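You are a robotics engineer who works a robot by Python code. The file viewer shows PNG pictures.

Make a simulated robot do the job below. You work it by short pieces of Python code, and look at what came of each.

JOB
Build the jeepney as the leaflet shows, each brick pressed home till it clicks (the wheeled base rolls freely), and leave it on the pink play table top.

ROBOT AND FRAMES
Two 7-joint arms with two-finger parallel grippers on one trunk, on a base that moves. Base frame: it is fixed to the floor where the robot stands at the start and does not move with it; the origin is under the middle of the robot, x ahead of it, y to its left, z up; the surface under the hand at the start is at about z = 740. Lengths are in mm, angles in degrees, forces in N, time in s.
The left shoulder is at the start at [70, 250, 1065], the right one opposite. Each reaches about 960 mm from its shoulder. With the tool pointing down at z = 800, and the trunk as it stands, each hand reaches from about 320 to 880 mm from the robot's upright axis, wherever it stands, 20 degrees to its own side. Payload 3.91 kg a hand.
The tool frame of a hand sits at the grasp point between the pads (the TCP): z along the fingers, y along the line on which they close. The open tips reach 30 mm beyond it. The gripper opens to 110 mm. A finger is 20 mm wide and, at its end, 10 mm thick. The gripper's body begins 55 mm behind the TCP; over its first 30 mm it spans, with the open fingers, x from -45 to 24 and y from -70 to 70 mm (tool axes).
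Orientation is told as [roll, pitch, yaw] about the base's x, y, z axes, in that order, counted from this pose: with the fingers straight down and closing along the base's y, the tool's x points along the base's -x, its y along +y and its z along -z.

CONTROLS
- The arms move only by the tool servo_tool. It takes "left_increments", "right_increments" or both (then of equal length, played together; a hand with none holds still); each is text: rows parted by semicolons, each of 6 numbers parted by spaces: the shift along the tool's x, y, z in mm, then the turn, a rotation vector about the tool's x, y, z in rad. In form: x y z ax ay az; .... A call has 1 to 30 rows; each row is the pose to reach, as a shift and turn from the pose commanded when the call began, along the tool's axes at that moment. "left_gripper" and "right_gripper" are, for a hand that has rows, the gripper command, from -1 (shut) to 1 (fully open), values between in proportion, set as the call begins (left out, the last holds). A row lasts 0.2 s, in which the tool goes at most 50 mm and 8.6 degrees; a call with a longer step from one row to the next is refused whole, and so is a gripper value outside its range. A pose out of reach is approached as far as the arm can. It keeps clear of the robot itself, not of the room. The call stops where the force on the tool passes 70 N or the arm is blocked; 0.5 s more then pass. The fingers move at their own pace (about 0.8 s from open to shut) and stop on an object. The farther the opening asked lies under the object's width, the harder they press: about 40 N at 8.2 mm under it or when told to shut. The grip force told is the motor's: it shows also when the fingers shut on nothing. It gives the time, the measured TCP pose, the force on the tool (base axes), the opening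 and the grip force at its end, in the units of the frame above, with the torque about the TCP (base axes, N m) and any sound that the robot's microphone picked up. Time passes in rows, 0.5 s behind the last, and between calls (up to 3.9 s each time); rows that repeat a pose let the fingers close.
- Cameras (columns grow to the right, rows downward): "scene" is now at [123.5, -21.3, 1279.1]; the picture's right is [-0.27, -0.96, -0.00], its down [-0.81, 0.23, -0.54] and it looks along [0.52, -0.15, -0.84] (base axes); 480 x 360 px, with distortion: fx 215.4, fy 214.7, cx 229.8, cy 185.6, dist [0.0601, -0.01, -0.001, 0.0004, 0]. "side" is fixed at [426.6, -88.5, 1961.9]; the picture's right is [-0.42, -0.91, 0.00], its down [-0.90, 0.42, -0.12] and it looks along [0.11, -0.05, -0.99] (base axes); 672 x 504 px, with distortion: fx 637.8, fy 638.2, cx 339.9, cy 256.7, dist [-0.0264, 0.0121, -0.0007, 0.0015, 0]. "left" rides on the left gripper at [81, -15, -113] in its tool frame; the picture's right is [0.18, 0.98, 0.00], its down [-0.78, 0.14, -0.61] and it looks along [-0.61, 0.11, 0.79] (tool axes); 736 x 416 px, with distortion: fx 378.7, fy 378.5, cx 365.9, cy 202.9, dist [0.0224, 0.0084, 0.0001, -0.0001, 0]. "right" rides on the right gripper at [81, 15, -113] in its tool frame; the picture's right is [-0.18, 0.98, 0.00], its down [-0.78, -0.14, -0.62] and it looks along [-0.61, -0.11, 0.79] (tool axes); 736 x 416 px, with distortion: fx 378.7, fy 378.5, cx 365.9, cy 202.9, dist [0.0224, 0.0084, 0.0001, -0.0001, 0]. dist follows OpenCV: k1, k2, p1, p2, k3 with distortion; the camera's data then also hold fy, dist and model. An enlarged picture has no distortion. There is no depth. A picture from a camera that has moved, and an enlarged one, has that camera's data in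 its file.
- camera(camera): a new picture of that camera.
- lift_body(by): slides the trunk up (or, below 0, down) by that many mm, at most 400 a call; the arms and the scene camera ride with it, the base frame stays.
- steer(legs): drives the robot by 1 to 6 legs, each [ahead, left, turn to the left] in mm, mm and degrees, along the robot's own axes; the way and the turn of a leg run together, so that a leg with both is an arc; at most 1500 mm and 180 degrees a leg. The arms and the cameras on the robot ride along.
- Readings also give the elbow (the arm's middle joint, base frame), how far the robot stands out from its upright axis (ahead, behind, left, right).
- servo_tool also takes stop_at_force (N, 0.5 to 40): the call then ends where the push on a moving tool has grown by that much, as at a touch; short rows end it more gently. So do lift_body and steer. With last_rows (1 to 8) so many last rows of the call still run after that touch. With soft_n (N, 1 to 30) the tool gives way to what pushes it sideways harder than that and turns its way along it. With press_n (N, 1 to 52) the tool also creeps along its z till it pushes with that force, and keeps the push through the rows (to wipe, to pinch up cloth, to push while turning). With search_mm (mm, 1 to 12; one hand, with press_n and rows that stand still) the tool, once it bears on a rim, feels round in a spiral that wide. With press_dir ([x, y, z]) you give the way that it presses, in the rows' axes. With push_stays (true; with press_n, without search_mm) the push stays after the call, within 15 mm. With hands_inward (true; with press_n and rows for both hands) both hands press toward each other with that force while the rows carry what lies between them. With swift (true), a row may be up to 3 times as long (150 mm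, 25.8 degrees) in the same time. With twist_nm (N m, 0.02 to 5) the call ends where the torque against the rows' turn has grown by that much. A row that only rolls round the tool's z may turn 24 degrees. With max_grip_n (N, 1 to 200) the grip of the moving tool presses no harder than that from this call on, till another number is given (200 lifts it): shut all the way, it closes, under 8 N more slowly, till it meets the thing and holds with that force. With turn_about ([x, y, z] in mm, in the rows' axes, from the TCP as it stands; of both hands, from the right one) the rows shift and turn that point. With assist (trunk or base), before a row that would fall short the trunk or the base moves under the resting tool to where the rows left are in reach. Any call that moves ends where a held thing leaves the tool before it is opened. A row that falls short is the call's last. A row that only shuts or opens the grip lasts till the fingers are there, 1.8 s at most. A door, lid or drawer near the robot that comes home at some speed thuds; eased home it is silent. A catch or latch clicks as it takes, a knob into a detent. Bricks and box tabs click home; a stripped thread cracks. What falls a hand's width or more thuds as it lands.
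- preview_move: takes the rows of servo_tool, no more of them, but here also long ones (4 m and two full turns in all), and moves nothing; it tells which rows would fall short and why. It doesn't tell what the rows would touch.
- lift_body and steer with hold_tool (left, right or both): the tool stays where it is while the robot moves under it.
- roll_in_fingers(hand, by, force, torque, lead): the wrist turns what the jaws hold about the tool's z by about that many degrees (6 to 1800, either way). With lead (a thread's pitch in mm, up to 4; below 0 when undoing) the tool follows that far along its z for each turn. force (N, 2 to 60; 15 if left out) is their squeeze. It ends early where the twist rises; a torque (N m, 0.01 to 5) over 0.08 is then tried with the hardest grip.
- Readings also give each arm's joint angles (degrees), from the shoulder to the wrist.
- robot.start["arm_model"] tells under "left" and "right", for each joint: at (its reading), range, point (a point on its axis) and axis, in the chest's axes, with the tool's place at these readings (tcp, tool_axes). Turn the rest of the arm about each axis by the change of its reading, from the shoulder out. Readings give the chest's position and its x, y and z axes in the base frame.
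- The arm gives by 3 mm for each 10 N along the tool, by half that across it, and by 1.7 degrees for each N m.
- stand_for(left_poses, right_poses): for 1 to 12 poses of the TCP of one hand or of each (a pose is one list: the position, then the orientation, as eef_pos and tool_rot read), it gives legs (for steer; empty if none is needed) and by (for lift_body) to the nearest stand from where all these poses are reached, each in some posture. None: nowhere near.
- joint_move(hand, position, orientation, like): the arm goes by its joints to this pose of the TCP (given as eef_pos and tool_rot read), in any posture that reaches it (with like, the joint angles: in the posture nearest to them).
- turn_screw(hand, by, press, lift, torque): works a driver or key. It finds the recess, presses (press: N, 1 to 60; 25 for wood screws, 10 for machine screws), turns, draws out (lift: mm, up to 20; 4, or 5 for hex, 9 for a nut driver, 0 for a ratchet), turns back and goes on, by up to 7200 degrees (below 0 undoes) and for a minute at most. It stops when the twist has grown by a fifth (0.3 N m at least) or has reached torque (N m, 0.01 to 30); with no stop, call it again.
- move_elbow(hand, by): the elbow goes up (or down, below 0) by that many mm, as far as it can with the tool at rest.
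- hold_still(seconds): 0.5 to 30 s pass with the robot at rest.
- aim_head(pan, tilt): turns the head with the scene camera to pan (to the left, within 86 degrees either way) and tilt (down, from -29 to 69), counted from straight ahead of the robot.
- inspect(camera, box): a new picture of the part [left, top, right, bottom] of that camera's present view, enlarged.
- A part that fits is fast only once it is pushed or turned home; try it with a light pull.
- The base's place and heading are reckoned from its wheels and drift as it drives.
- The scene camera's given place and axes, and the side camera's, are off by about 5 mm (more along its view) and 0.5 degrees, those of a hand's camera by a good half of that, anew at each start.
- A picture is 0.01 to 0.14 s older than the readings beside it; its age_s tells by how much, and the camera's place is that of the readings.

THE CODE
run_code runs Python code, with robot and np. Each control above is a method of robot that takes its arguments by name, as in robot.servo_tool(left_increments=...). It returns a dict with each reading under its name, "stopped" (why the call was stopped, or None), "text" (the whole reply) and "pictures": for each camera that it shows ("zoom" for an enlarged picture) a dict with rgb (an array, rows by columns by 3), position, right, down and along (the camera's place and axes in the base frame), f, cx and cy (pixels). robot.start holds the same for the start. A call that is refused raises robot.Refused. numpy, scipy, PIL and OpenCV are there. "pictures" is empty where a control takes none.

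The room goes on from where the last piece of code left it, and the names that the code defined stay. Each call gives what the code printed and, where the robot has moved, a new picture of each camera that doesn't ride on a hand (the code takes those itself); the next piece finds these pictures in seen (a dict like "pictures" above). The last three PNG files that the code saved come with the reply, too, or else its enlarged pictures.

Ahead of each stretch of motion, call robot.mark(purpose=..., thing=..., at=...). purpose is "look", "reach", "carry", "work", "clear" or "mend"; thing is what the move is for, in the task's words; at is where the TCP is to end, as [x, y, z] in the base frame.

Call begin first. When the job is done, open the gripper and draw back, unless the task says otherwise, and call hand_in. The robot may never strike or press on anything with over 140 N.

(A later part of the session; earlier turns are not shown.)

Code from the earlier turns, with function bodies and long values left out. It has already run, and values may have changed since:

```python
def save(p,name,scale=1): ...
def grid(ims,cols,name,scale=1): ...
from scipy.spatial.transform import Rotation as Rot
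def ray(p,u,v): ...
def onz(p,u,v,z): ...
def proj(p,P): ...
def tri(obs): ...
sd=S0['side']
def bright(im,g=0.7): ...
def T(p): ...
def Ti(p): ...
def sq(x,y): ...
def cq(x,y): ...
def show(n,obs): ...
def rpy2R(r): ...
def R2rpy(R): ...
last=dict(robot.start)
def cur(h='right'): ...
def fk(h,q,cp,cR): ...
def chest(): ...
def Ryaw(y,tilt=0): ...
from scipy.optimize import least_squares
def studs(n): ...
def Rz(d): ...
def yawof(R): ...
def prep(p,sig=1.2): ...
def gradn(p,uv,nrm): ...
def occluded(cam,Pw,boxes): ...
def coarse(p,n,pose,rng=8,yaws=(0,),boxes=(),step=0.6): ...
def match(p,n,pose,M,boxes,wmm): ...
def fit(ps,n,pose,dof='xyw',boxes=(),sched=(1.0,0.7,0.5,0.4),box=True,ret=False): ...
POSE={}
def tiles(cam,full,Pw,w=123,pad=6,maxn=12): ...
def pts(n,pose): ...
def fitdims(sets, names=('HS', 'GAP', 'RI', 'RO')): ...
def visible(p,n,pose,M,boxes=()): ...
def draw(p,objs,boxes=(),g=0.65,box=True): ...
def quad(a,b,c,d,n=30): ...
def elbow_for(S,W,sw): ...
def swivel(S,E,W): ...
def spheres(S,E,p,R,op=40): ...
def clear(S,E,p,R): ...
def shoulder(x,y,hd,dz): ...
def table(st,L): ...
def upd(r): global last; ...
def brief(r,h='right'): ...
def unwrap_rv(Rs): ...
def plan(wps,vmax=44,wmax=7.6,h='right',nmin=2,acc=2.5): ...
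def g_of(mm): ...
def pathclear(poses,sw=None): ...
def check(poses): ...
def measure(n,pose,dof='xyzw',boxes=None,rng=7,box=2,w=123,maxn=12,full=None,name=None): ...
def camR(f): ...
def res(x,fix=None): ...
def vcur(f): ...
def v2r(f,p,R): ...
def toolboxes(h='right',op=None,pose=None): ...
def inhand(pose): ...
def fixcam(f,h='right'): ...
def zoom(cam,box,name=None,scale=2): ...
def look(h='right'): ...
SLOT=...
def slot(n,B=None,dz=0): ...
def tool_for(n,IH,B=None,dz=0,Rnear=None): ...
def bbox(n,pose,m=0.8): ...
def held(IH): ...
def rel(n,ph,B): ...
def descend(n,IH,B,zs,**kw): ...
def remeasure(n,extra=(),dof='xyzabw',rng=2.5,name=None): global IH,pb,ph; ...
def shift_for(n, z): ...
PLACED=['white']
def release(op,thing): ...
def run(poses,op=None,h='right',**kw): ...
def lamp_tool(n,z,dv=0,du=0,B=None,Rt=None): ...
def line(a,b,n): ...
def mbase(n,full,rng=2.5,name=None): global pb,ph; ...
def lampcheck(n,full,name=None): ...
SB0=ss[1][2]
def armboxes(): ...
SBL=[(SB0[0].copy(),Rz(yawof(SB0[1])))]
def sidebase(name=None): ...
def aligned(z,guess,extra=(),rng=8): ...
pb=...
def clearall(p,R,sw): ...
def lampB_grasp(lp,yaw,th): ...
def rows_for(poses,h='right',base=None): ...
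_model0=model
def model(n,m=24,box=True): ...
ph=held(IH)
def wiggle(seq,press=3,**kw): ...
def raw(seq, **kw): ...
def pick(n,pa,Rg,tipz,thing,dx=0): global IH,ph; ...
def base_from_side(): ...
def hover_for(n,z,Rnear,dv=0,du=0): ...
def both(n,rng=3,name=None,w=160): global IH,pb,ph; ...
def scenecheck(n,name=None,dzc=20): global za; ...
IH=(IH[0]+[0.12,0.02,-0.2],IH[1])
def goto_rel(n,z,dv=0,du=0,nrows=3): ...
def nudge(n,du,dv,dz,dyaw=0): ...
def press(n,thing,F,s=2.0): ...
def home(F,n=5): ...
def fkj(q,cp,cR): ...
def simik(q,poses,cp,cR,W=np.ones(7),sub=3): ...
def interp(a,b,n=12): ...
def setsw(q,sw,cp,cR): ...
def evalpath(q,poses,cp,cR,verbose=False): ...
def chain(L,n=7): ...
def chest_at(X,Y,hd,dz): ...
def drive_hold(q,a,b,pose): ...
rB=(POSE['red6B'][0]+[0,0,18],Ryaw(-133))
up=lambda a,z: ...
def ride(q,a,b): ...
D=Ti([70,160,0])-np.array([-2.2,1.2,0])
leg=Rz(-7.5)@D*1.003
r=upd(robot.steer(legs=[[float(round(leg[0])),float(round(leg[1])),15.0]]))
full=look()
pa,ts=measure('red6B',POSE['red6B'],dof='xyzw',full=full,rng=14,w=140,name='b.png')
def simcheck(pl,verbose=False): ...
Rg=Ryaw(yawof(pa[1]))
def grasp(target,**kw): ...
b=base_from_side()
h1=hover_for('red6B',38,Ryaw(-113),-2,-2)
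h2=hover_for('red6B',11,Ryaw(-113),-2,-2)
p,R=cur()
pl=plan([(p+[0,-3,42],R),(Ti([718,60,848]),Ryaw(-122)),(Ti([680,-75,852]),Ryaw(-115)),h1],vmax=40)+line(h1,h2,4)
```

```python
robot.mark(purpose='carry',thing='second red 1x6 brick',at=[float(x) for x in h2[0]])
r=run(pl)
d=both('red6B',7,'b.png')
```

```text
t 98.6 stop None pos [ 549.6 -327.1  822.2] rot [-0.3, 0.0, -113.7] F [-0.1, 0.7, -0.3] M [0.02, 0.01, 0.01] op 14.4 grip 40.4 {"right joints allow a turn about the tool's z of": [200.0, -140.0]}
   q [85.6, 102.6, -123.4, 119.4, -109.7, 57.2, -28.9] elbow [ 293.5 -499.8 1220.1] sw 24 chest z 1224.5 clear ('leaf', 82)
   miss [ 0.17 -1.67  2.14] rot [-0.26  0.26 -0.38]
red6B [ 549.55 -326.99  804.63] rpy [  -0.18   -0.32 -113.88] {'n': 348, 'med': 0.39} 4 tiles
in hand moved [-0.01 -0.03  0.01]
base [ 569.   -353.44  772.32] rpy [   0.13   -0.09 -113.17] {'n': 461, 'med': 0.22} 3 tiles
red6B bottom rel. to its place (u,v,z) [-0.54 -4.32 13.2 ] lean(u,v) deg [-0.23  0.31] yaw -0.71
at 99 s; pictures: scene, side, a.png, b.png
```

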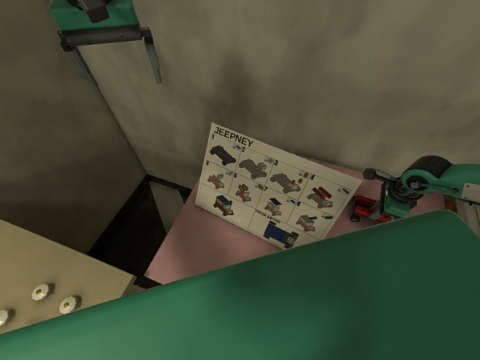

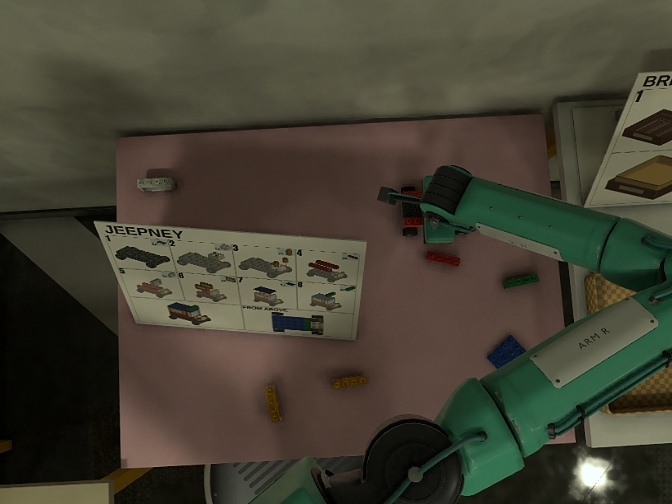

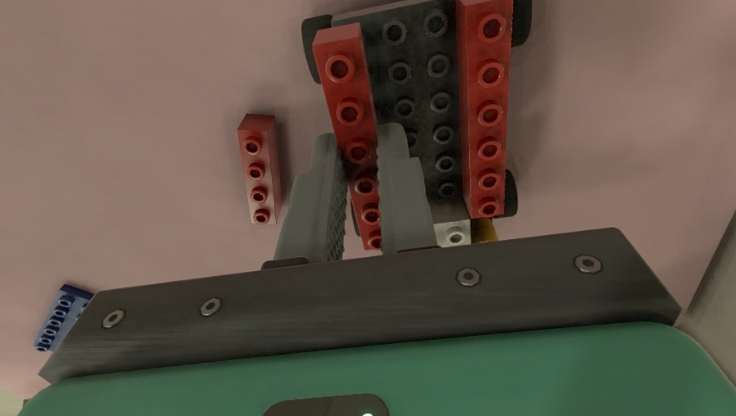

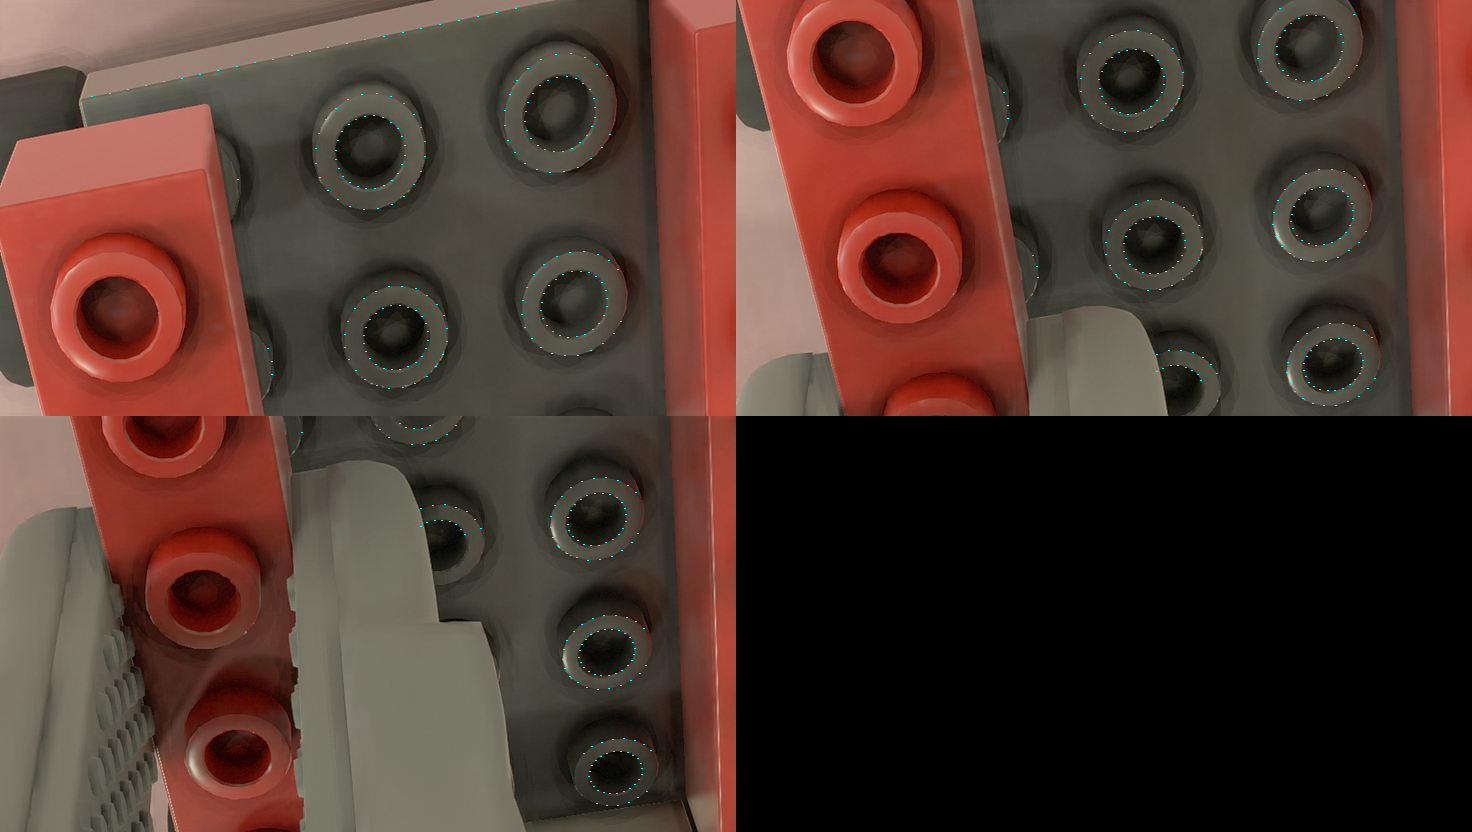

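```python
def carparts(B): return [('base',B)]+[(k,slot(k,B)) for k in PLACED]
def carboxes(B,skip): return [bbox(k,q) for k,q in carparts(B) if k!=skip and k!='base']
def fitcar(ps,B,boxes,dof='xyzabw',sched=(0.8,0.5,0.35,0.3,0.25)):
    ids=['xyzabw'.index(c) for c in dof]; Ms={k:_model0(k,24,True) for k,_ in carparts(B)}
    def app(B0,x):
        v=np.zeros(6); v[ids]=x; return (B0[0]+v[:3],Rot.from_rotvec(np.radians(v[3:])).as_matrix()@B0[1])
    for w in sched:
        ms=[]
        for k,q in carparts(B):
            bx=list(boxes)+carboxes(B,k)
            for p in ps:
                i,uv,nr,wt=match(p,k,q,Ms[k],bx,w)
                if len(i): ms.append((p,(Ms[k][0][i]@q[1].T+q[0]-B[0])@B[1],uv,nr,wt))
        def res(x):
            q=app(B,x); return np.concatenate([((proj(p,P@q[1].T+q[0])-uv)*nr).sum(1)*np.sqrt(wt) for p,P,uv,nr,wt in ms])
        r=least_squares(res,np.zeros(len(ids)),loss='soft_l1',f_scale=0.5); B=app(B,r.x)
    e=res(np.zeros(len(ids))); return B,dict(n=len(e),med=round(float(np.median(abs(e))),2))
def carpts(cam,B,boxes):
    out=[]
    for k,q in carparts(B):
        M=_model0(k,12,True); ok,uv,nr=visible(cam,k,q,M,list(boxes)+carboxes(B,k)); out.append(((M[0]@q[1].T+q[0])[ok],uv[ok],nr[ok]))
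    return [np.vstack([o[j] for o in out]) for j in range(3)]
def coarsecar(p,B,boxes,rng,step=0.5):
    Pw,uv,nr=carpts(p,B,boxes); i=np.linspace(0,len(Pw)-1,min(len(Pw),300)).astype(int); Pw,uv,nr=Pw[i],uv[i],nr[i]
    Jx=proj(p,Pw+[1,0,0])-uv; Jy=proj(p,Pw+[0,1,0])-uv; g=np.arange(-rng,rng+1e-6,step); A,Bb=[a.ravel() for a in np.meshgrid(g,g)]
    s=np.minimum(gradn(p,uv[None]+A[:,None,None]*Jx[None]+Bb[:,None,None]*Jy[None],nr[None]),0.12).mean(1); k=s.argmax()
    return (B[0]+[A[k],Bb[k],0],B[1])
def drawcar(p,B,boxes):
    im=np.ascontiguousarray(bright(p,0.65))
    for k,q in carparts(B):
        ok,uv,_=visible(p,k,q,_model0(k,24,True),list(boxes)+carboxes(B,k))
        for u,v in uv[ok]: im[int(round(v)),int(round(u)):int(round(u))+2]=(0,255,255)
    return im
def mbase(n,full,rng=3,name=None):
    global ph,pb
    B=POSE['base']; bx=toolboxes()
    if n: ph=held(IH); bx=bx+[bbox(n,ph)]
    Pw,uv,_=carpts(full,B,bx); m=rng*2.2+4; lo=np.maximum(uv.min(0)-m,0); hi=np.minimum(uv.max(0)+m,[735,415]); big=zoom('right',[*lo,*hi])
    B=coarsecar(big,B,bx,rng); B,info=fitcar([big],B,bx,'xyzw',(1.6,1.0,0.7,0.5))
    ts=tiles('right',full,carpts(full,B,bx)[0],w=170,maxn=12); B,info=fitcar(ts,B,bx)
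    print('car',B[0],Rot.from_matrix(B[1]).as_euler('xyz',degrees=True),info,len(ts),'tiles'); pb=B; POSE['base']=B
    if name: grid([drawcar(t,B,bx) for t in ts],2 if len(ts)<7 else 3,name,0.8 if len(ts)<7 else 0.6)
    return rel(n,ph,pb) if n else None
full=look(); mbase('red6B',full)
d=goto_rel('red6B',5.3,-0.7)
```

```text
car [ 569.02 -353.29  772.64] [  -0.3     0.01 -113.19] {'n': 1576, 'med': 0.35} 6 tiles
red6B bottom rel. to its place (u,v,z) [-0.41 -4.38 12.63] lean(u,v) deg [-0.33 -0.12] yaw -0.70
t 99.4 stop None pos [ 553.1 -329.3  814.9] rot [-0.7, 0.6, -113.0] F [-0.2, -0.9, 0.3] M [-0.03, 0.04, 0.01] op 14.4 grip 39.9 {"right joints allow a turn about the tool's z of": [200.0, -140.0]}
   q [85.2, 101.7, -124.1, 117.9, -108.8, 55.6, -30.2] elbow [ 299.9 -501.8 1219.7] sw 25 chest z 1224.5 clear ('leaf', 87)
   miss [ 0.33 -0.16  0.05] rot [0.35 0.15 0.01]
car [ 569.24 -352.88  772.51] [  -0.45    0.13 -113.01] {'n': 1328, 'med': 0.42} 6 tiles
red6B bottom rel. to its place (u,v,z) [ 0.23 -0.53  5.39] lean(u,v) deg [0.15 0.13] yaw -0.17
at 99 s; pictures: scene, side, a.png
```

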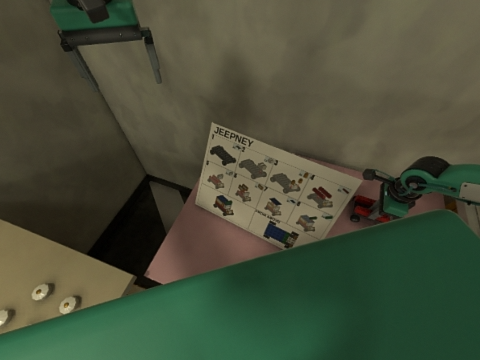

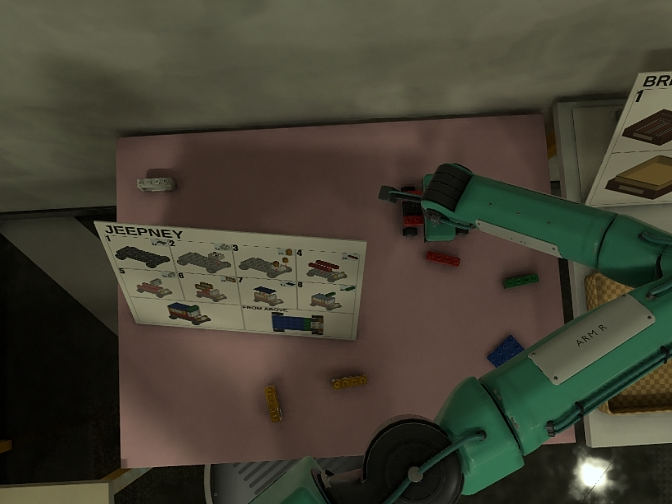

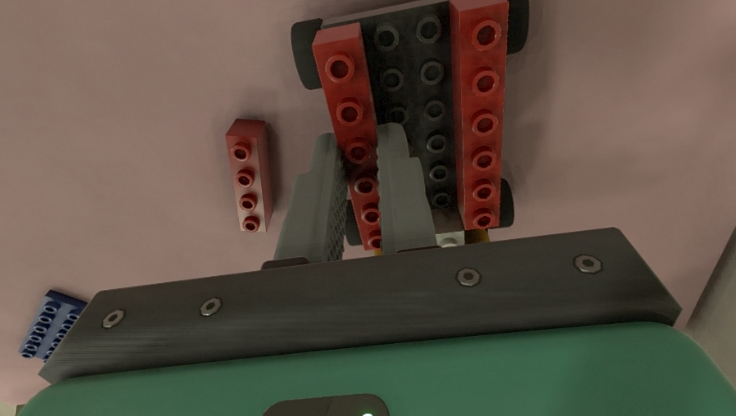

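```python
for k in SLOT: u,v,z,y=SLOT[k]; SLOT[k]=(u,v,z-0.2,y)
def seat(n,thing,d,F=6,amp=1.0):
    robot.mark(purpose='work',thing=thing,at=[float(x) for x in shift_for(n,0)[0]])
    c=-d[1]; s=1 if c>=0 else -1
    r=wiggle([(0,0.3*c),(0,c),(0,c+s*amp),(0,c),(0,c-s*amp),(0,c),(0,c)],F,push_stays=True)
    return both(n)
d=seat('red6B','second red 1x6 brick',d)
```

```text
t 101.0 stop None pos [ 553.8 -329.   810.5] rot [-0.4, 0.4, -113.2] F [0.5, -1.1, 7.1] M [-0.12, 0.01, -0.04] op 14.4 grip 40.3 {'right_still pressing with': 6, "right joints allow a turn about the tool's z of": [200.0, -140.0]}
   q [84.8, 101.2, -124.3, 117.6, -109.2, 55.0, -29.6] elbow [ 300.6 -499.8 1220.3] sw 26 chest z 1224.6 clear ('leaf', 86)
red6B [ 553.78 -328.77  792.92] rpy [  -0.25    0.08 -113.4 ] {'n': 342, 'med': 0.4} 4 tiles
in hand moved [-0.    0.    0.01]
car [ 569.48 -352.54  771.23] [  -0.26    0.27 -113.44] {'n': 681, 'med': 0.48} 3 tiles
red6B bottom rel. to its place (u,v,z) [0.4  0.04 2.51] lean(u,v) deg [-0.2  -0.01] yaw 0.04
at 101 s; pictures: scene, side, a.png
```

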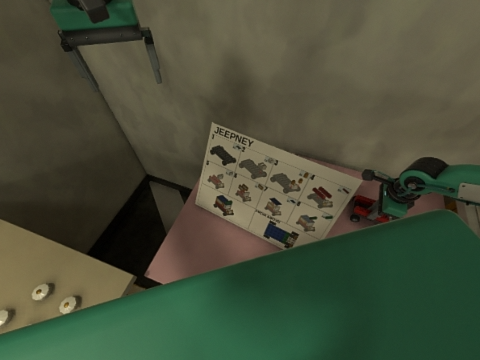

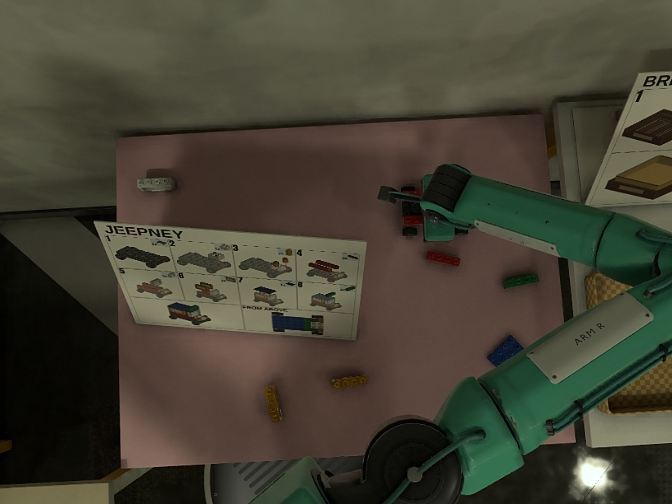

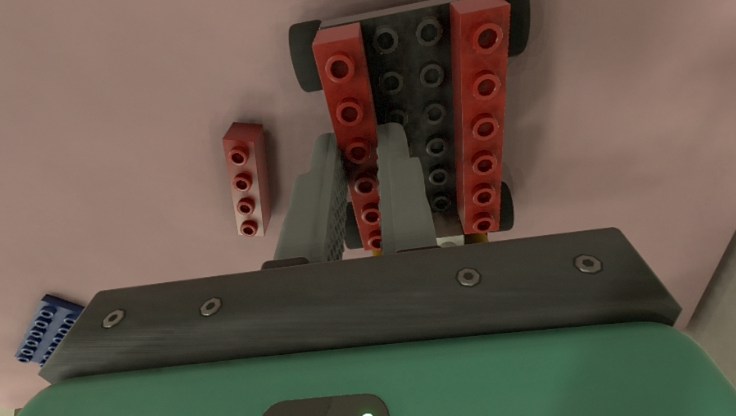

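```python
r=home(34); d=both('red6B')
```

```text
t 102.3 stop None pos [ 555.2 -326.3  808.4] rot [-0.3, 0.5, -113.3] F [-0.2, 1.0, 32.8] M [-0.09, 0.07, -0.03] op 14.4 grip 40.4 {'left_mean force': [-0.06, -0.04, 0.27], 'right_mean force': [-0.22, 0.12, 22.63], "right joints allow a turn about the tool's z of": [200.0, -140.0], 'heard': 'click'}
   q [84.3, 100.3, -124.6, 116.9, -109.3, 53.8, -29.3] elbow [ 303.7 -498.  1220.8] sw 26 chest z 1226.5 clear ('leaf', 84)
red6B [ 555.2  -326.03  790.85] rpy [  -0.09   -0.27 -113.53] {'n': 346, 'med': 0.38} 4 tiles
in hand moved [ 0.01 -0.03 -0.03]
car [ 570.91 -349.91  772.41] [  -0.37    0.25 -113.52] {'n': 677, 'med': 0.46} 3 tiles
red6B bottom rel. to its place (u,v,z) [ 0.46  0.04 -0.78] lean(u,v) deg [-0.52 -0.28] yaw -0.01
at 102 s; pictures: scene, side, a.png
```

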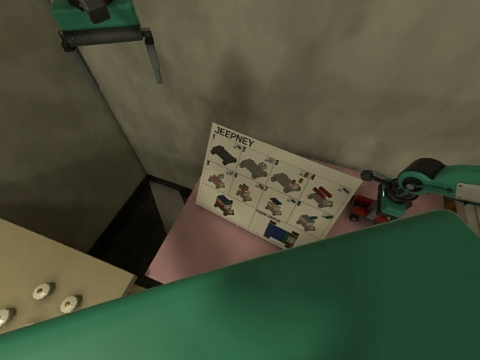

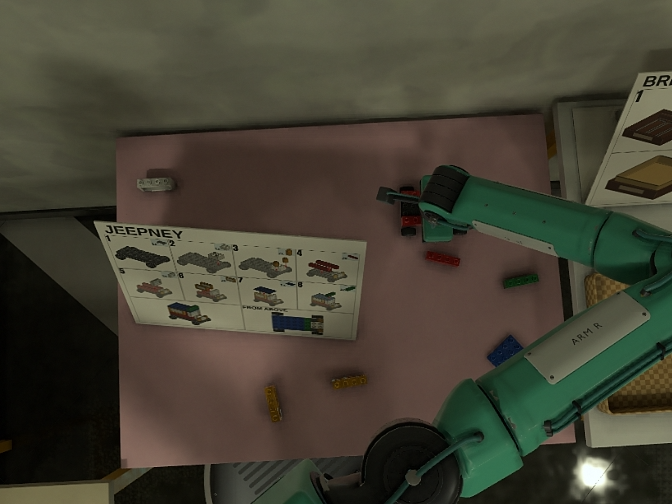

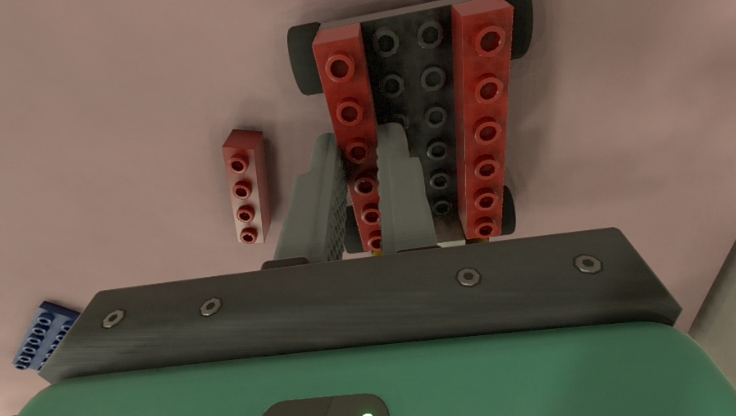

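```python
PLACED.append('red6B'); PRE=[0.45*last['right_contact_force'][2]]
_rf0=rows_for
def rows_for(poses,h='right',base=None):
    if base is None and PRE[0]>0:
        p,R=cur(h); base=(p-[0,0,PRE[0]],R)
    return _rf0(poses,h,base)
_run1=run
def run(poses,op=None,h='right',**kw):
    r=_run1(poses,op,h,**kw); PRE[0]=0; return r
release(30,'second red 1x6 brick'); print(cur()[0])
POSE['wind']=(POSE['wind'][0]+[0,4.5,0.5],Rz(-111.3))
Rg=Ryaw(-111.3); hov=(POSE['wind'][0]+[0,0,48],Rg); p,R=cur()
pl=plan([(p+[0,0,38],R),(Ti([700,-40,862]),Ryaw(-112)),(Ti([728,150,860]),Rg),(hov[0]+Ti([0,-50,18]),Rg),hov],vmax=42); simcheck(pl,True)
```

```text
op 30.6 F [0.2, 0.1, -0.2] None
[ 554.8 -328.2  808.7]
[637.01 -98.69 820.57] elbow [ 463.67 -352.   1218.91] sw 25 ('leaf', 86) [  85.  102. -122.  118. -108.   57.  -30.]
[637.4  -98.39 848.15] elbow [ 447.34 -360.01 1219.88] sw 20 ('leaf', 81) [  86.  105. -119.  120. -106.   61.  -32.]
[666.48 -74.45 858.45] elbow [ 476.67 -344.92 1216.6 ] sw 18 ('leaf', 88) [  87.  100. -117.  118. -104.   64.  -31.]
[694.7  -46.99 861.81] elbow [ 509.94 -323.83 1214.81] sw 18 ('leaf', 89) [  88.   94. -117.  114. -102.   65.  -30.]
[712.53 -12.   861.92] elbow [ 542.24 -298.5  1213.94] sw 17 ('wall', 74) [  89.   88. -116.  112. -101.   65.  -27.]
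[720.38  26.73 861.64] elbow [ 570.6  -271.24 1213.24] sw 17 ('wall', 66) [  89.   83. -116.  110. -100.   65.  -24.]
[723.69  66.14 861.23] elbow [ 595.58 -242.06 1212.3 ] sw 17 ('wall', 62) [  89.   77. -116.  109. -100.   65.  -20.]
[725.35 105.66 860.71] elbow [ 617.59 -210.67 1210.94] sw 17 ('wall', 60) [  88.   72. -115.  107.  -99.   65.  -16.]
[727.57 145.15 860.09] elbow [ 636.62 -177.03 1209.07] sw 17 ('wall', 58) [  88.   66. -114.  105.  -98.   65.  -13.]
[730.92 184.56 859.14] elbow [ 652.32 -141.62 1206.56] sw 17 ('wall', 55) [  88.   61. -114.  102.  -97.   65.  -11.]
[733.51 224.   857.52] elbow [ 664.37 -105.15 1203.2 ] sw 17 ('wall', 52) [  87.   55. -113.   98.  -96.   65.   -9.]
[735.43 263.44 855.16] elbow [ 672.74  -67.92 1198.86] sw 16 ('wall', 51) [  86.   50. -112.   94.  -94.   66.   -8.]
[736.84 302.84 851.95] elbow [ 677.39  -30.13 1193.44] sw 16 ('wall', 49) [  86.   44. -111.   89.  -93.   66.   -7.]
[737.84 342.17 847.75] elbow [ 678.23    8.12 1186.79] sw 16 ('wall', 48) [  85.   39. -110.   84.  -92.   66.   -7.]
[738.48 381.14 841.33] elbow [ 675.01   46.84 1178.2 ] sw 15 ('wall', 47) [  84.   33. -109.   78.  -91.   67.   -8.]
[738.43 406.87 831.14] elbow [ 669.89   73.91 1168.76] sw 15 ('wall', 48) [  82.   29. -109.   73.  -90.   66.   -9.]
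[738.33 417.75 826.4 ] elbow [ 666.97   85.52 1164.34] sw 15 ('wall', 48) [  82.   27. -109.   71.  -90.   66.   -9.]
17 rows; sim (('wall', 47), 24, 15) [  82.   27. -109.   71.  -90.   66.   -9.] every row is in reach
at 104 s; pictures: scene, side
```

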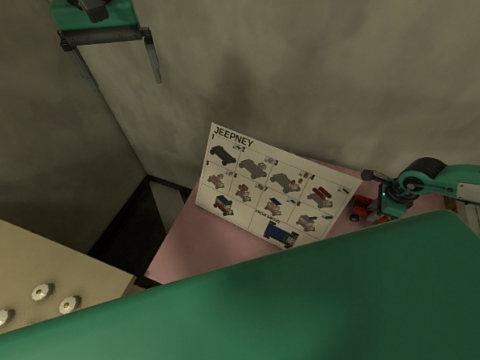

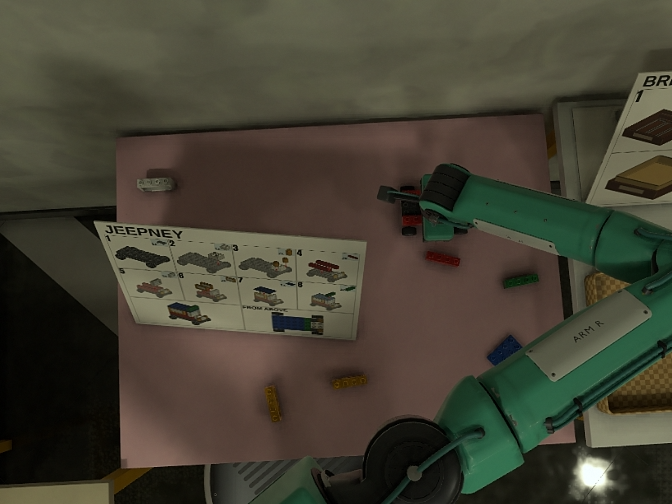

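```python
robot.mark(purpose='reach',thing='white windscreen',at=[float(x) for x in hov[0]])
r=run(pl,op=38)
full=look(); save(bright(full),'a.png')
pa,ts=measure('wind',POSE['wind'],dof='xyzw',full=full,rng=10,w=140,name='b.png'); print(pa[0]-POSE['wind'][0])
simcheck(plan([(pa[0]+[0,0,30+8-38.4],Ryaw(yawof(pa[1])))],vmax=16))
```

```text
t 108.2 stop None pos [837.9 114.4 828.8] rot [0.3, 0.0, -111.2] F [0.4, 0.4, -0.5] M [0.04, -0.01, 0.0] op 38.2 grip 0.1 {"right joints allow a turn about the tool's z of": [180.0, -160.0]}
   q [81.7, 28.0, -108.0, 72.2, -91.1, 66.7, -8.0] elbow [ 649.6 -173.1 1166.8] sw 14 chest z 1225.0 clear ('wall', 51)
   miss [-2.77  0.72  2.4 ] rot [-0.11 -0.28  0.1 ]
wind [839.38 113.73 778.59] rpy [   0.      0.   -111.44] {'n': 331, 'med': 0.3} 3 tiles
[-1.29  0.04  0.19]
6 rows; sim (('wall', 49), 38, 15) [  77.   26. -109.   66.  -91.   63.  -10.] every row is in reach
at 108 s; pictures: scene, side, a.png, b.png
```

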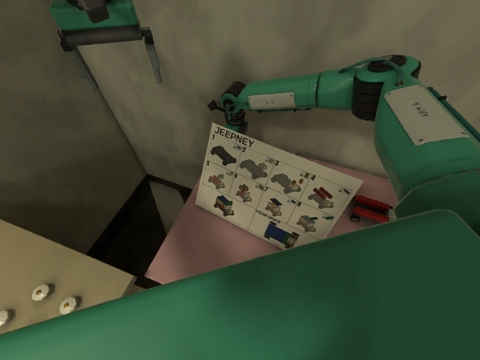

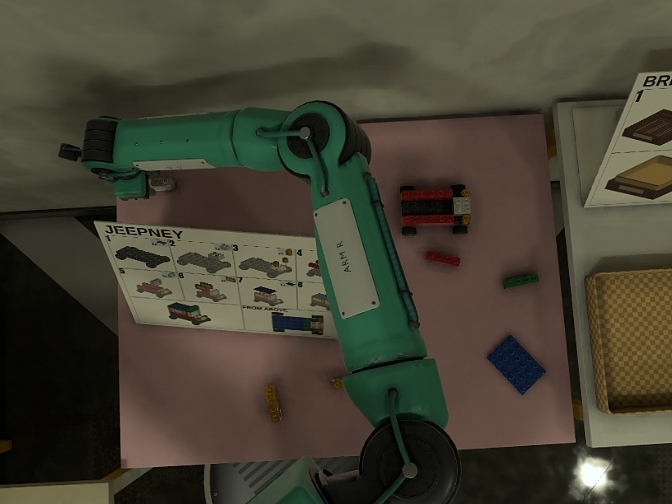

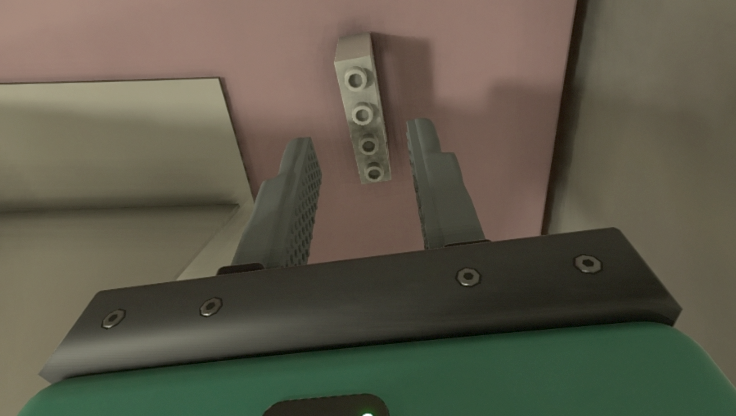

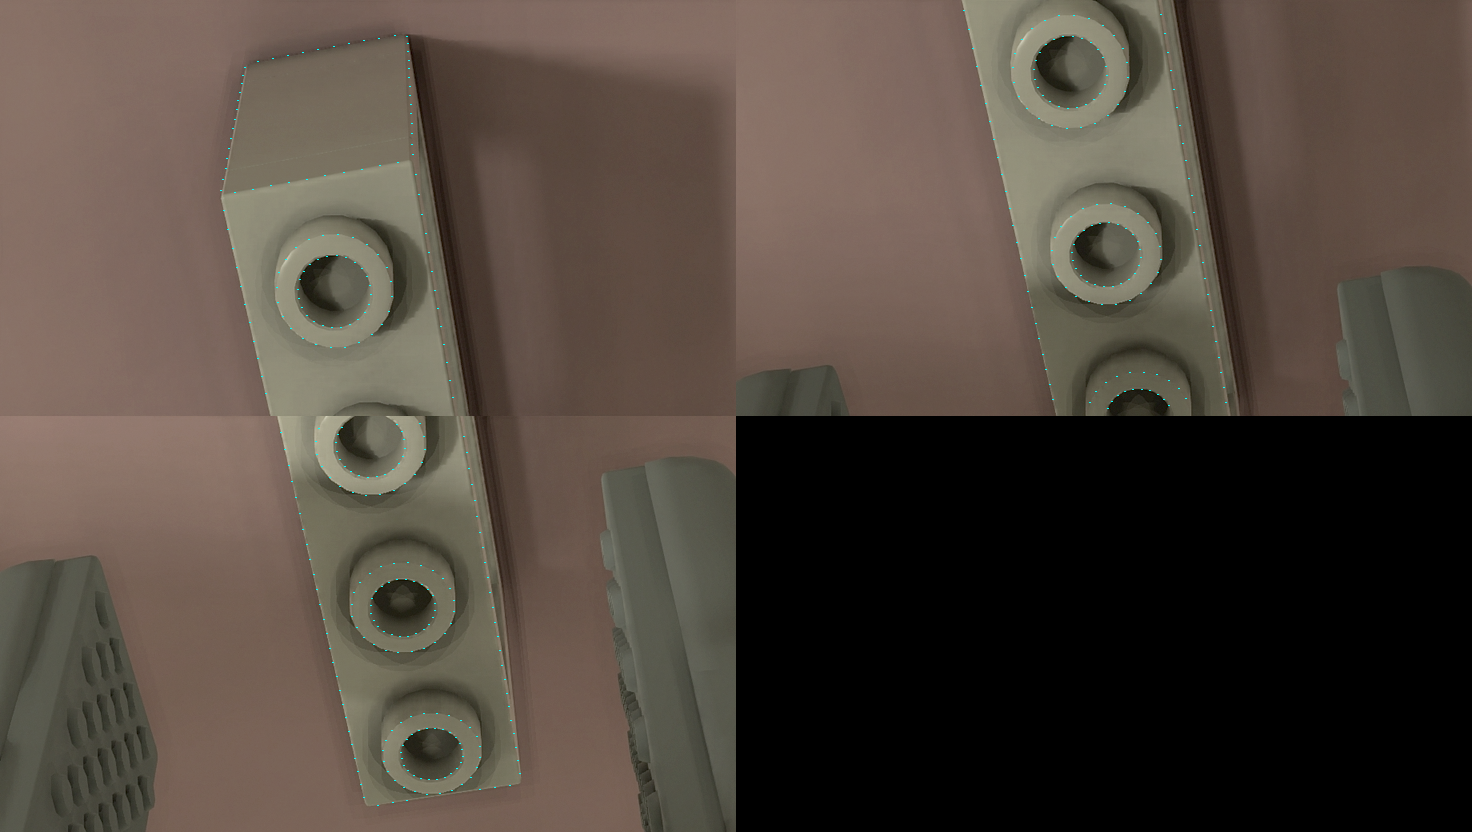

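```python
pick('wind',pa,Ryaw(yawof(pa[1])),8.5,'white windscreen')
def sidecar(name=None):
    c=proj(sd,SBL[-1][0])[0]; z=zoom('side',[c[0]-56,c[1]-46,c[0]+56,c[1]+38]); bx=armboxes()
    q=coarsecar(z,SBL[-1],bx,6); q,info=fitcar([z],q,bx,'xyw',(1.0,0.7,0.5)); d=q[1].T@(q[0]-SBL[-1][0])
    print('side: car moved (u,v)',d[:2],'yaw %.2f'%(yawof(q[1])-yawof(SBL[-1][1])),'total',(q[0]-SB0[0])[:2],info); SBL.append(q)
    if name: save(drawcar(z,q,bx),name,1.5)
    return z
z=sidecar('c.png')
print(SBL[-1][0],POSE['base'][0],yawof(SBL[-1][1]),yawof(POSE['base'][1]))
```

```text
t 109.6 stop None pos [840.5 113.5 779.5] rot [-0.4, 0.1, -111.2] F [-0.7, 0.9, -0.1] M [0.01, -0.01, 0.0] op 38.2 grip 0.1 {"right joints allow a turn about the tool's z of": [180.0, -160.0]}
   q [77.0, 25.8, -108.1, 66.4, -91.5, 63.5, -10.9] elbow [ 645.7 -158.4 1138.2] sw 15 chest z 1225.0 clear ('wall', 47)
   miss [ 1.12 -0.23  0.81] rot [0.24 0.34 0.24]
t 110.2 stop None pos [840.7 113.5 779.6] rot [-0.5, 0.1, -111.2] F [0.3, -0.1, -1.1] M [0.03, -0.03, 0.04] op 14.6 grip 39.3 {'left_mean force': [-0.26, -0.31, 0.12], 'right_mean force': [-0.31, -0.14, 0.13], "right joints allow a turn about the tool's z of": [180.0, -160.0]}
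   q [77.0, 25.7, -108.0, 66.3, -91.4, 63.5, -11.0] elbow [ 645.7 -158.4 1138.2] sw 15 chest z 1225.0 clear ('wall', 47)
wind [840.46 113.26 779.29] rpy [   0.86   -0.29 -111.41] {'n': 208, 'med': 0.36} 3 tiles
in hand [-0.31 -0.14  0.31] [ 1.36 -0.38 -0.21] tips above bottom 8.7
side: car moved (u,v) [-0.56  1.35] yaw -0.25 total [5.91 3.93] {'n': 1517, 'med': 0.22}
[ 569.65 -353.9   771.1 ] [ 570.91 -349.91  772.41] -113.42657812736854 -113.51893886765605
at 110 s; pictures: scene, side, a.png, b.png, c.png
```

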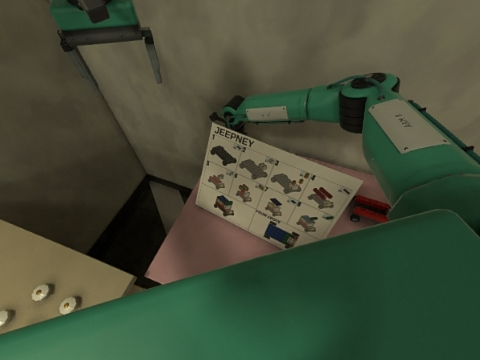

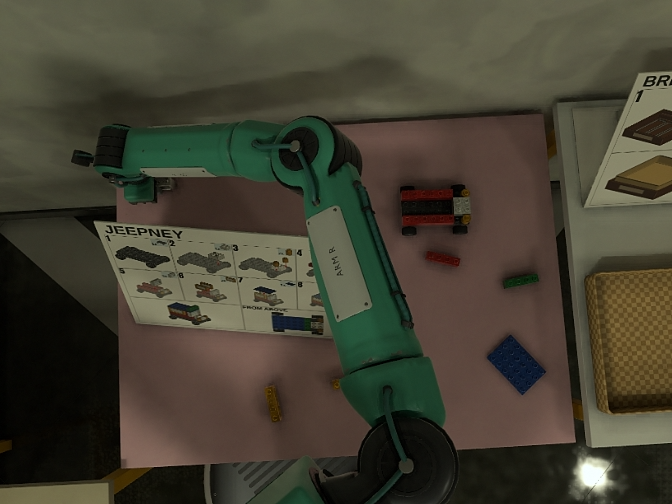

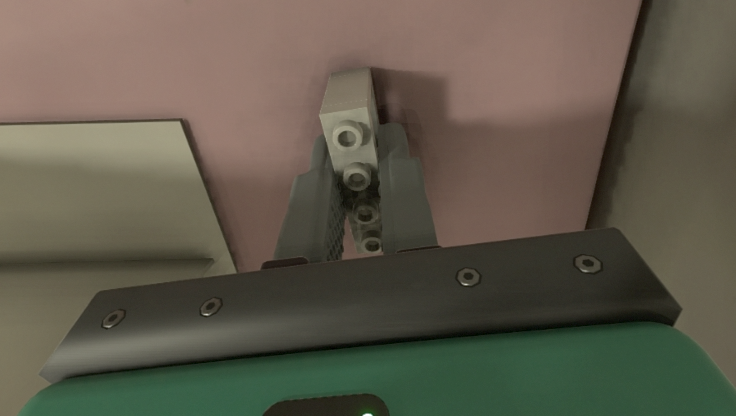

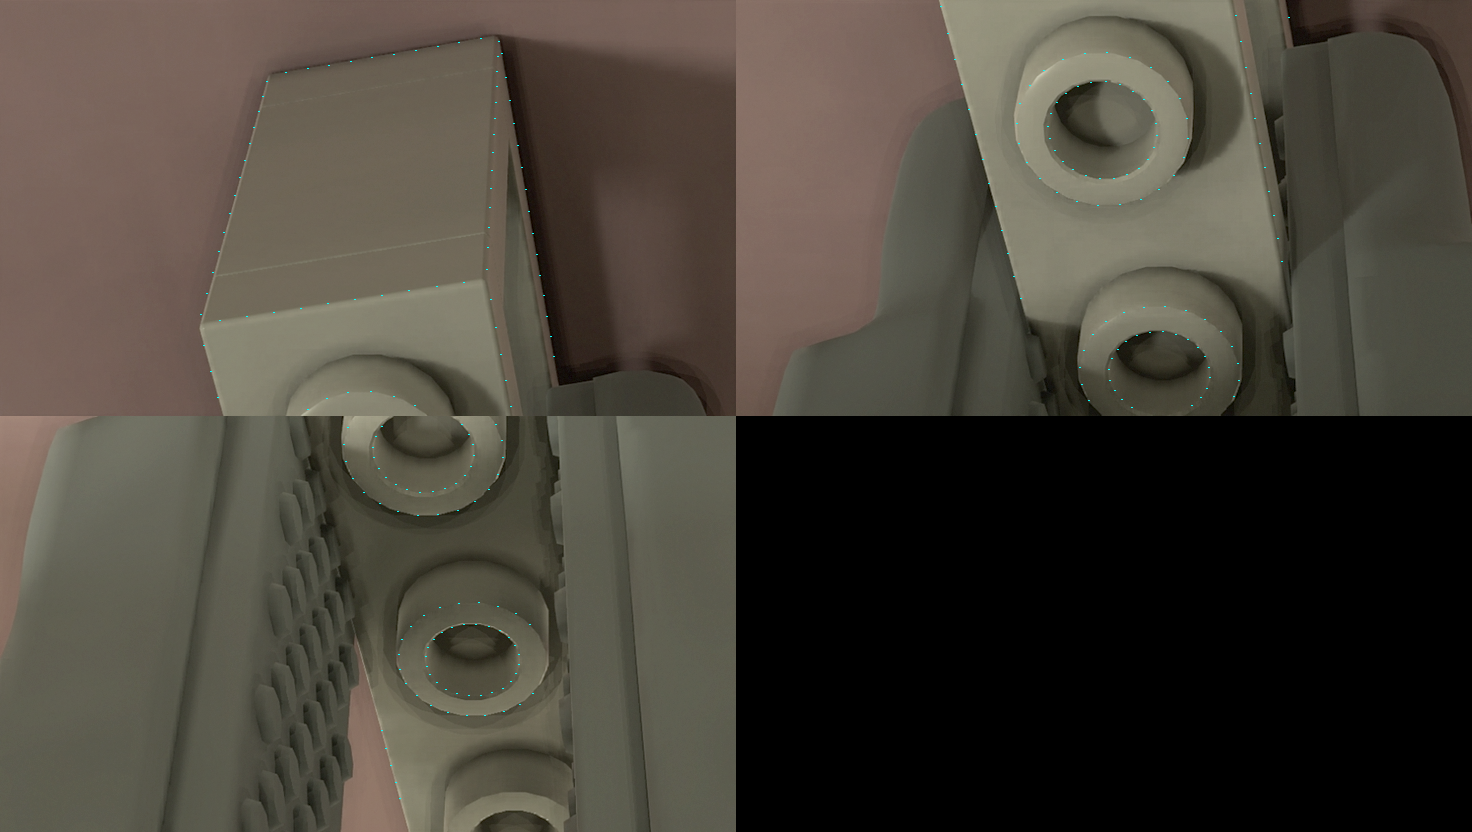

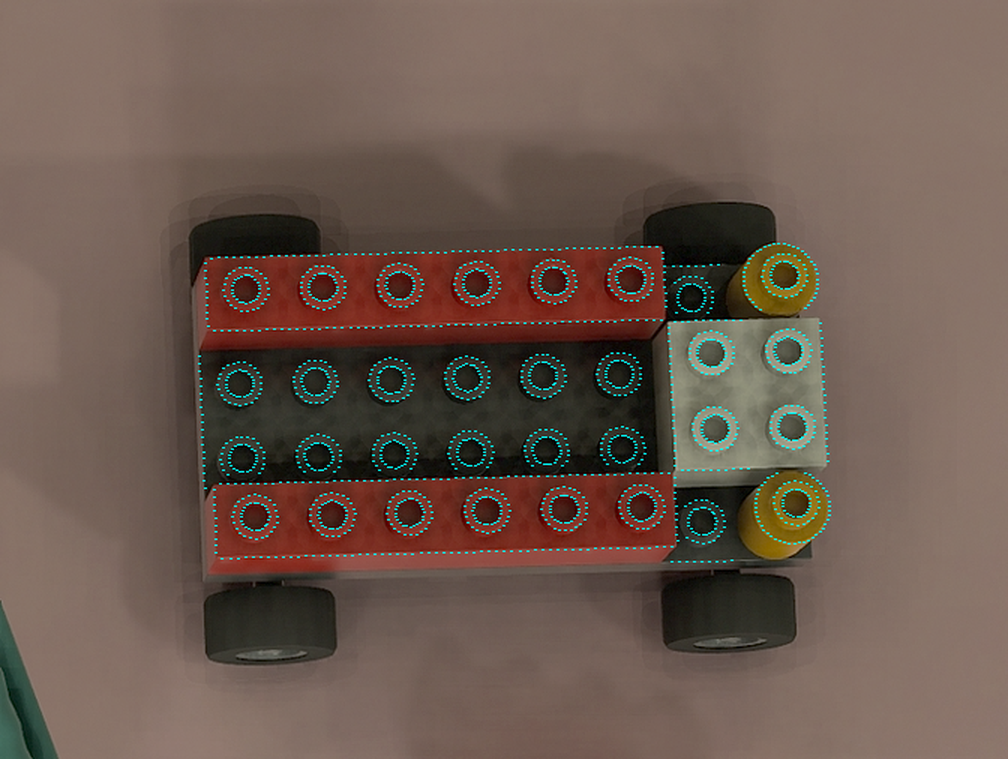

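```python
POSE['base']=(POSE['base'][0]+[-0.8,-0.8,0],POSE['base'][1])
h1=hover_for('wind',22,Ryaw(-23),0,-0.5); h2=hover_for('wind',9,Ryaw(-23),0,-0.5); print(h2[0],R2rpy(h2[1]))
p,R=cur()
pl=plan([(p+Ti([-2,-8,40]),R),(Ti([728,200,862]),Ryaw(-110)),(Ti([712,-20,872]),Ryaw(-80)),(h1[0]+Ti([12,25,12]),Ryaw(-35)),h1],vmax=42)+line(h1,h2,3); simcheck(pl,True)
```

```text
[ 560.78 -372.44  839.02] [ -1.1    0.76 -23.31]
[737.94 416.46 791.59] elbow [ 663.61   90.38 1141.09] sw 14 ('wall', 47) [  78.   26. -108.   68.  -91.   65.  -11.]
[736.54 410.09 818.84] elbow [ 669.48   77.41 1157.67] sw 14 ('wall', 48) [  80.   29. -108.   72.  -91.   66.   -9.]
[733.68 375.64 837.97] elbow [ 677.06   39.55 1173.55] sw 14 ('wall', 51) [  83.   34. -108.   79.  -92.   67.   -7.]
[732.37 336.53 847.03] elbow [ 679.74    0.17 1183.5 ] sw 15 ('wall', 53) [  84.   40. -109.   86.  -93.   67.   -7.]
[731.35 296.8  852.97] elbow [ 678.12  -38.76 1191.03] sw 15 ('wall', 54) [  85.   46. -110.   91.  -94.   67.   -7.]
[730.27 256.85 857.3 ] elbow [ 672.5   -77.2  1197.04] sw 15 ('wall', 55) [  86.   51. -111.   96.  -95.   66.   -8.]
[728.83 216.83 860.72] elbow [ 662.98 -115.05 1201.91] sw 16 ('wall', 56) [  87.   57. -112.  100.  -97.   66.  -10.]
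[726.87 176.8  863.63] elbow [ 649.57 -152.1  1205.92] sw 16 ('wall', 58) [  87.   62. -112.  104.  -98.   66.  -12.]
[725.35 136.71 866.07] elbow [ 632.48 -187.72 1209.22] sw 16 ('wall', 58) [  88.   68. -113.  107.  -99.   66.  -18.]
[723.85  96.6  868.16] elbow [ 611.87 -221.51 1211.76] sw 16 ('wall', 57) [  88.   74. -114.  109.  -99.   66.  -26.]
[721.85  56.49 869.93] elbow [ 588.03 -253.05 1213.5 ] sw 16 ('wall', 57) [  89.   79. -115.  110. -100.   66.  -36.]
[718.63  17.25 871.31] elbow [ 561.79 -281.47 1214.5 ] sw 16 ('wall', 58) [  89.   85. -115.  112. -100.   66.  -48.]
[713.4  -14.9  871.98] elbow [ 537.87 -303.14 1214.95] sw 16 ('wall', 63) [  89.   90. -115.  112. -100.   66.  -58.]
[706.12 -37.78 871.83] elbow [ 518.71 -318.18 1215.24] sw 16 ('wall', 71) [  89.   93. -115.  113. -101.   66.  -68.]
[699.42 -54.88 871.2 ] elbow [ 503.52 -328.84 1215.63] sw 16 ('leaf', 61) [  89.   96. -115.  114. -101.   66.  -77.]
[693.05 -68.87 870.2 ] elbow [ 490.6  -337.12 1216.18] sw 17 ('leaf', 53) [  89.   98. -115.  115. -102.   66.  -86.]
[686.77 -81.37 868.83] elbow [ 478.81 -344.09 1216.95] sw 17 ('leaf', 54) [  88.  100. -115.  115. -102.   65.  -95.]
[680.4  -93.67 867.09] elbow [ 467.21 -350.43 1218.02] sw 17 ('leaf', 63) [  88.  102. -115.  116. -102.   65. -103.]
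[ 673.74 -106.99  864.95] elbow [ 454.93 -356.62 1219.49] sw 18 ('leaf', 79) [  87.  104. -115.  116. -103.   64. -112.]
[ 666.58 -122.14  860.75] elbow [ 443.16 -362.07 1221.49] sw 19 ('leaf', 101) [  86.  106. -116.  116. -103.   64. -121.]
[ 661.34 -132.96  854.71] elbow [ 438.2  -364.23 1223.08] sw 20 ('leaf', 117) [  85.  106. -116.  116. -103.   63. -127.]
[ 659.07 -137.61  852.01] elbow [ 436.23 -365.06 1223.82] sw 21 ('leaf', 124) [  85.  107. -116.  116. -103.   63. -129.]
[ 659.05 -137.6   848.77] elbow [ 438.   -364.31 1223.69] sw 21 ('leaf', 125) [  85.  106. -117.  116. -104.   62. -129.]
[ 659.01 -137.57  842.27] elbow [ 441.64 -362.74 1223.42] sw 22 ('leaf', 126) [  84.  106. -118.  115. -104.   61. -129.]
[ 658.99 -137.55  839.02] elbow [ 443.51 -361.92 1223.26] sw 23 ('leaf', 126) [  84.  105. -118.  115. -104.   60. -129.]
25 rows; sim (('wall', 47), 28, 23) [  84.  105. -118.  115. -104.   60. -129.] every row is in reach
at 110 s; pictures: scene, side
```

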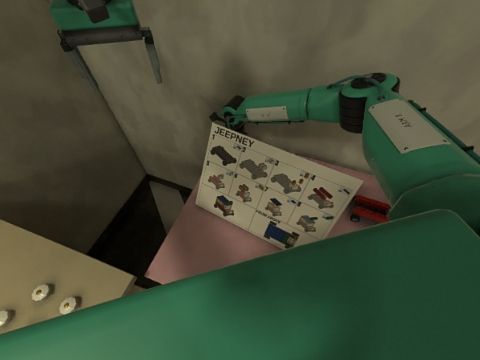

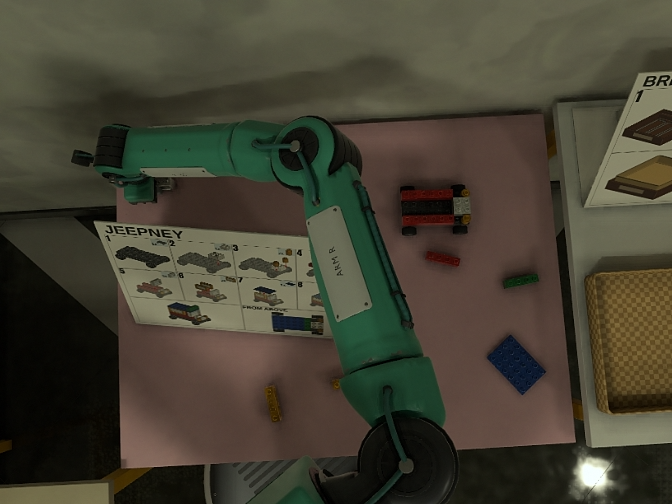

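```python
robot.mark(purpose='carry',thing='white windscreen',at=[float(x) for x in h2[0]])
r=run(pl)
d=both('wind',5,'b.png')
```

```text
t 116.2 stop None pos [ 558.  -372.   838.6] rot [-1.1, 0.3, -23.8] F [-0.3, 0.7, 0.1] M [-0.03, 0.01, 0.03] op 14.6 grip 40.1 {"right joints allow a turn about the tool's z of": [300.0, -40.0]}
   q [84.2, 105.8, -118.2, 115.4, -105.0, 60.1, -127.6] elbow [ 270.6 -500.4 1223.1] sw 22 chest z 1225.4 clear ('leaf', 126)
   miss [-2.78  0.44 -0.42] rot [-0.18 -0.42 -0.49]
wind [ 558.27 -372.24  838.27] rpy [  0.21   0.01 -23.98] {'n': 199, 'med': 0.36} 3 tiles
in hand moved [-0.03  0.03  0.02]
car [ 569.96 -352.27  772.81] [  -0.33    0.11 -113.41] {'n': 883, 'med': 0.34} 4 tiles
wind bottom rel. to its place (u,v,z) [-1.22 -2.96  8.09] lean(u,v) deg [ 0.1  -0.32] yaw -0.57
at 116 s; pictures: scene, side, a.png, b.png
```

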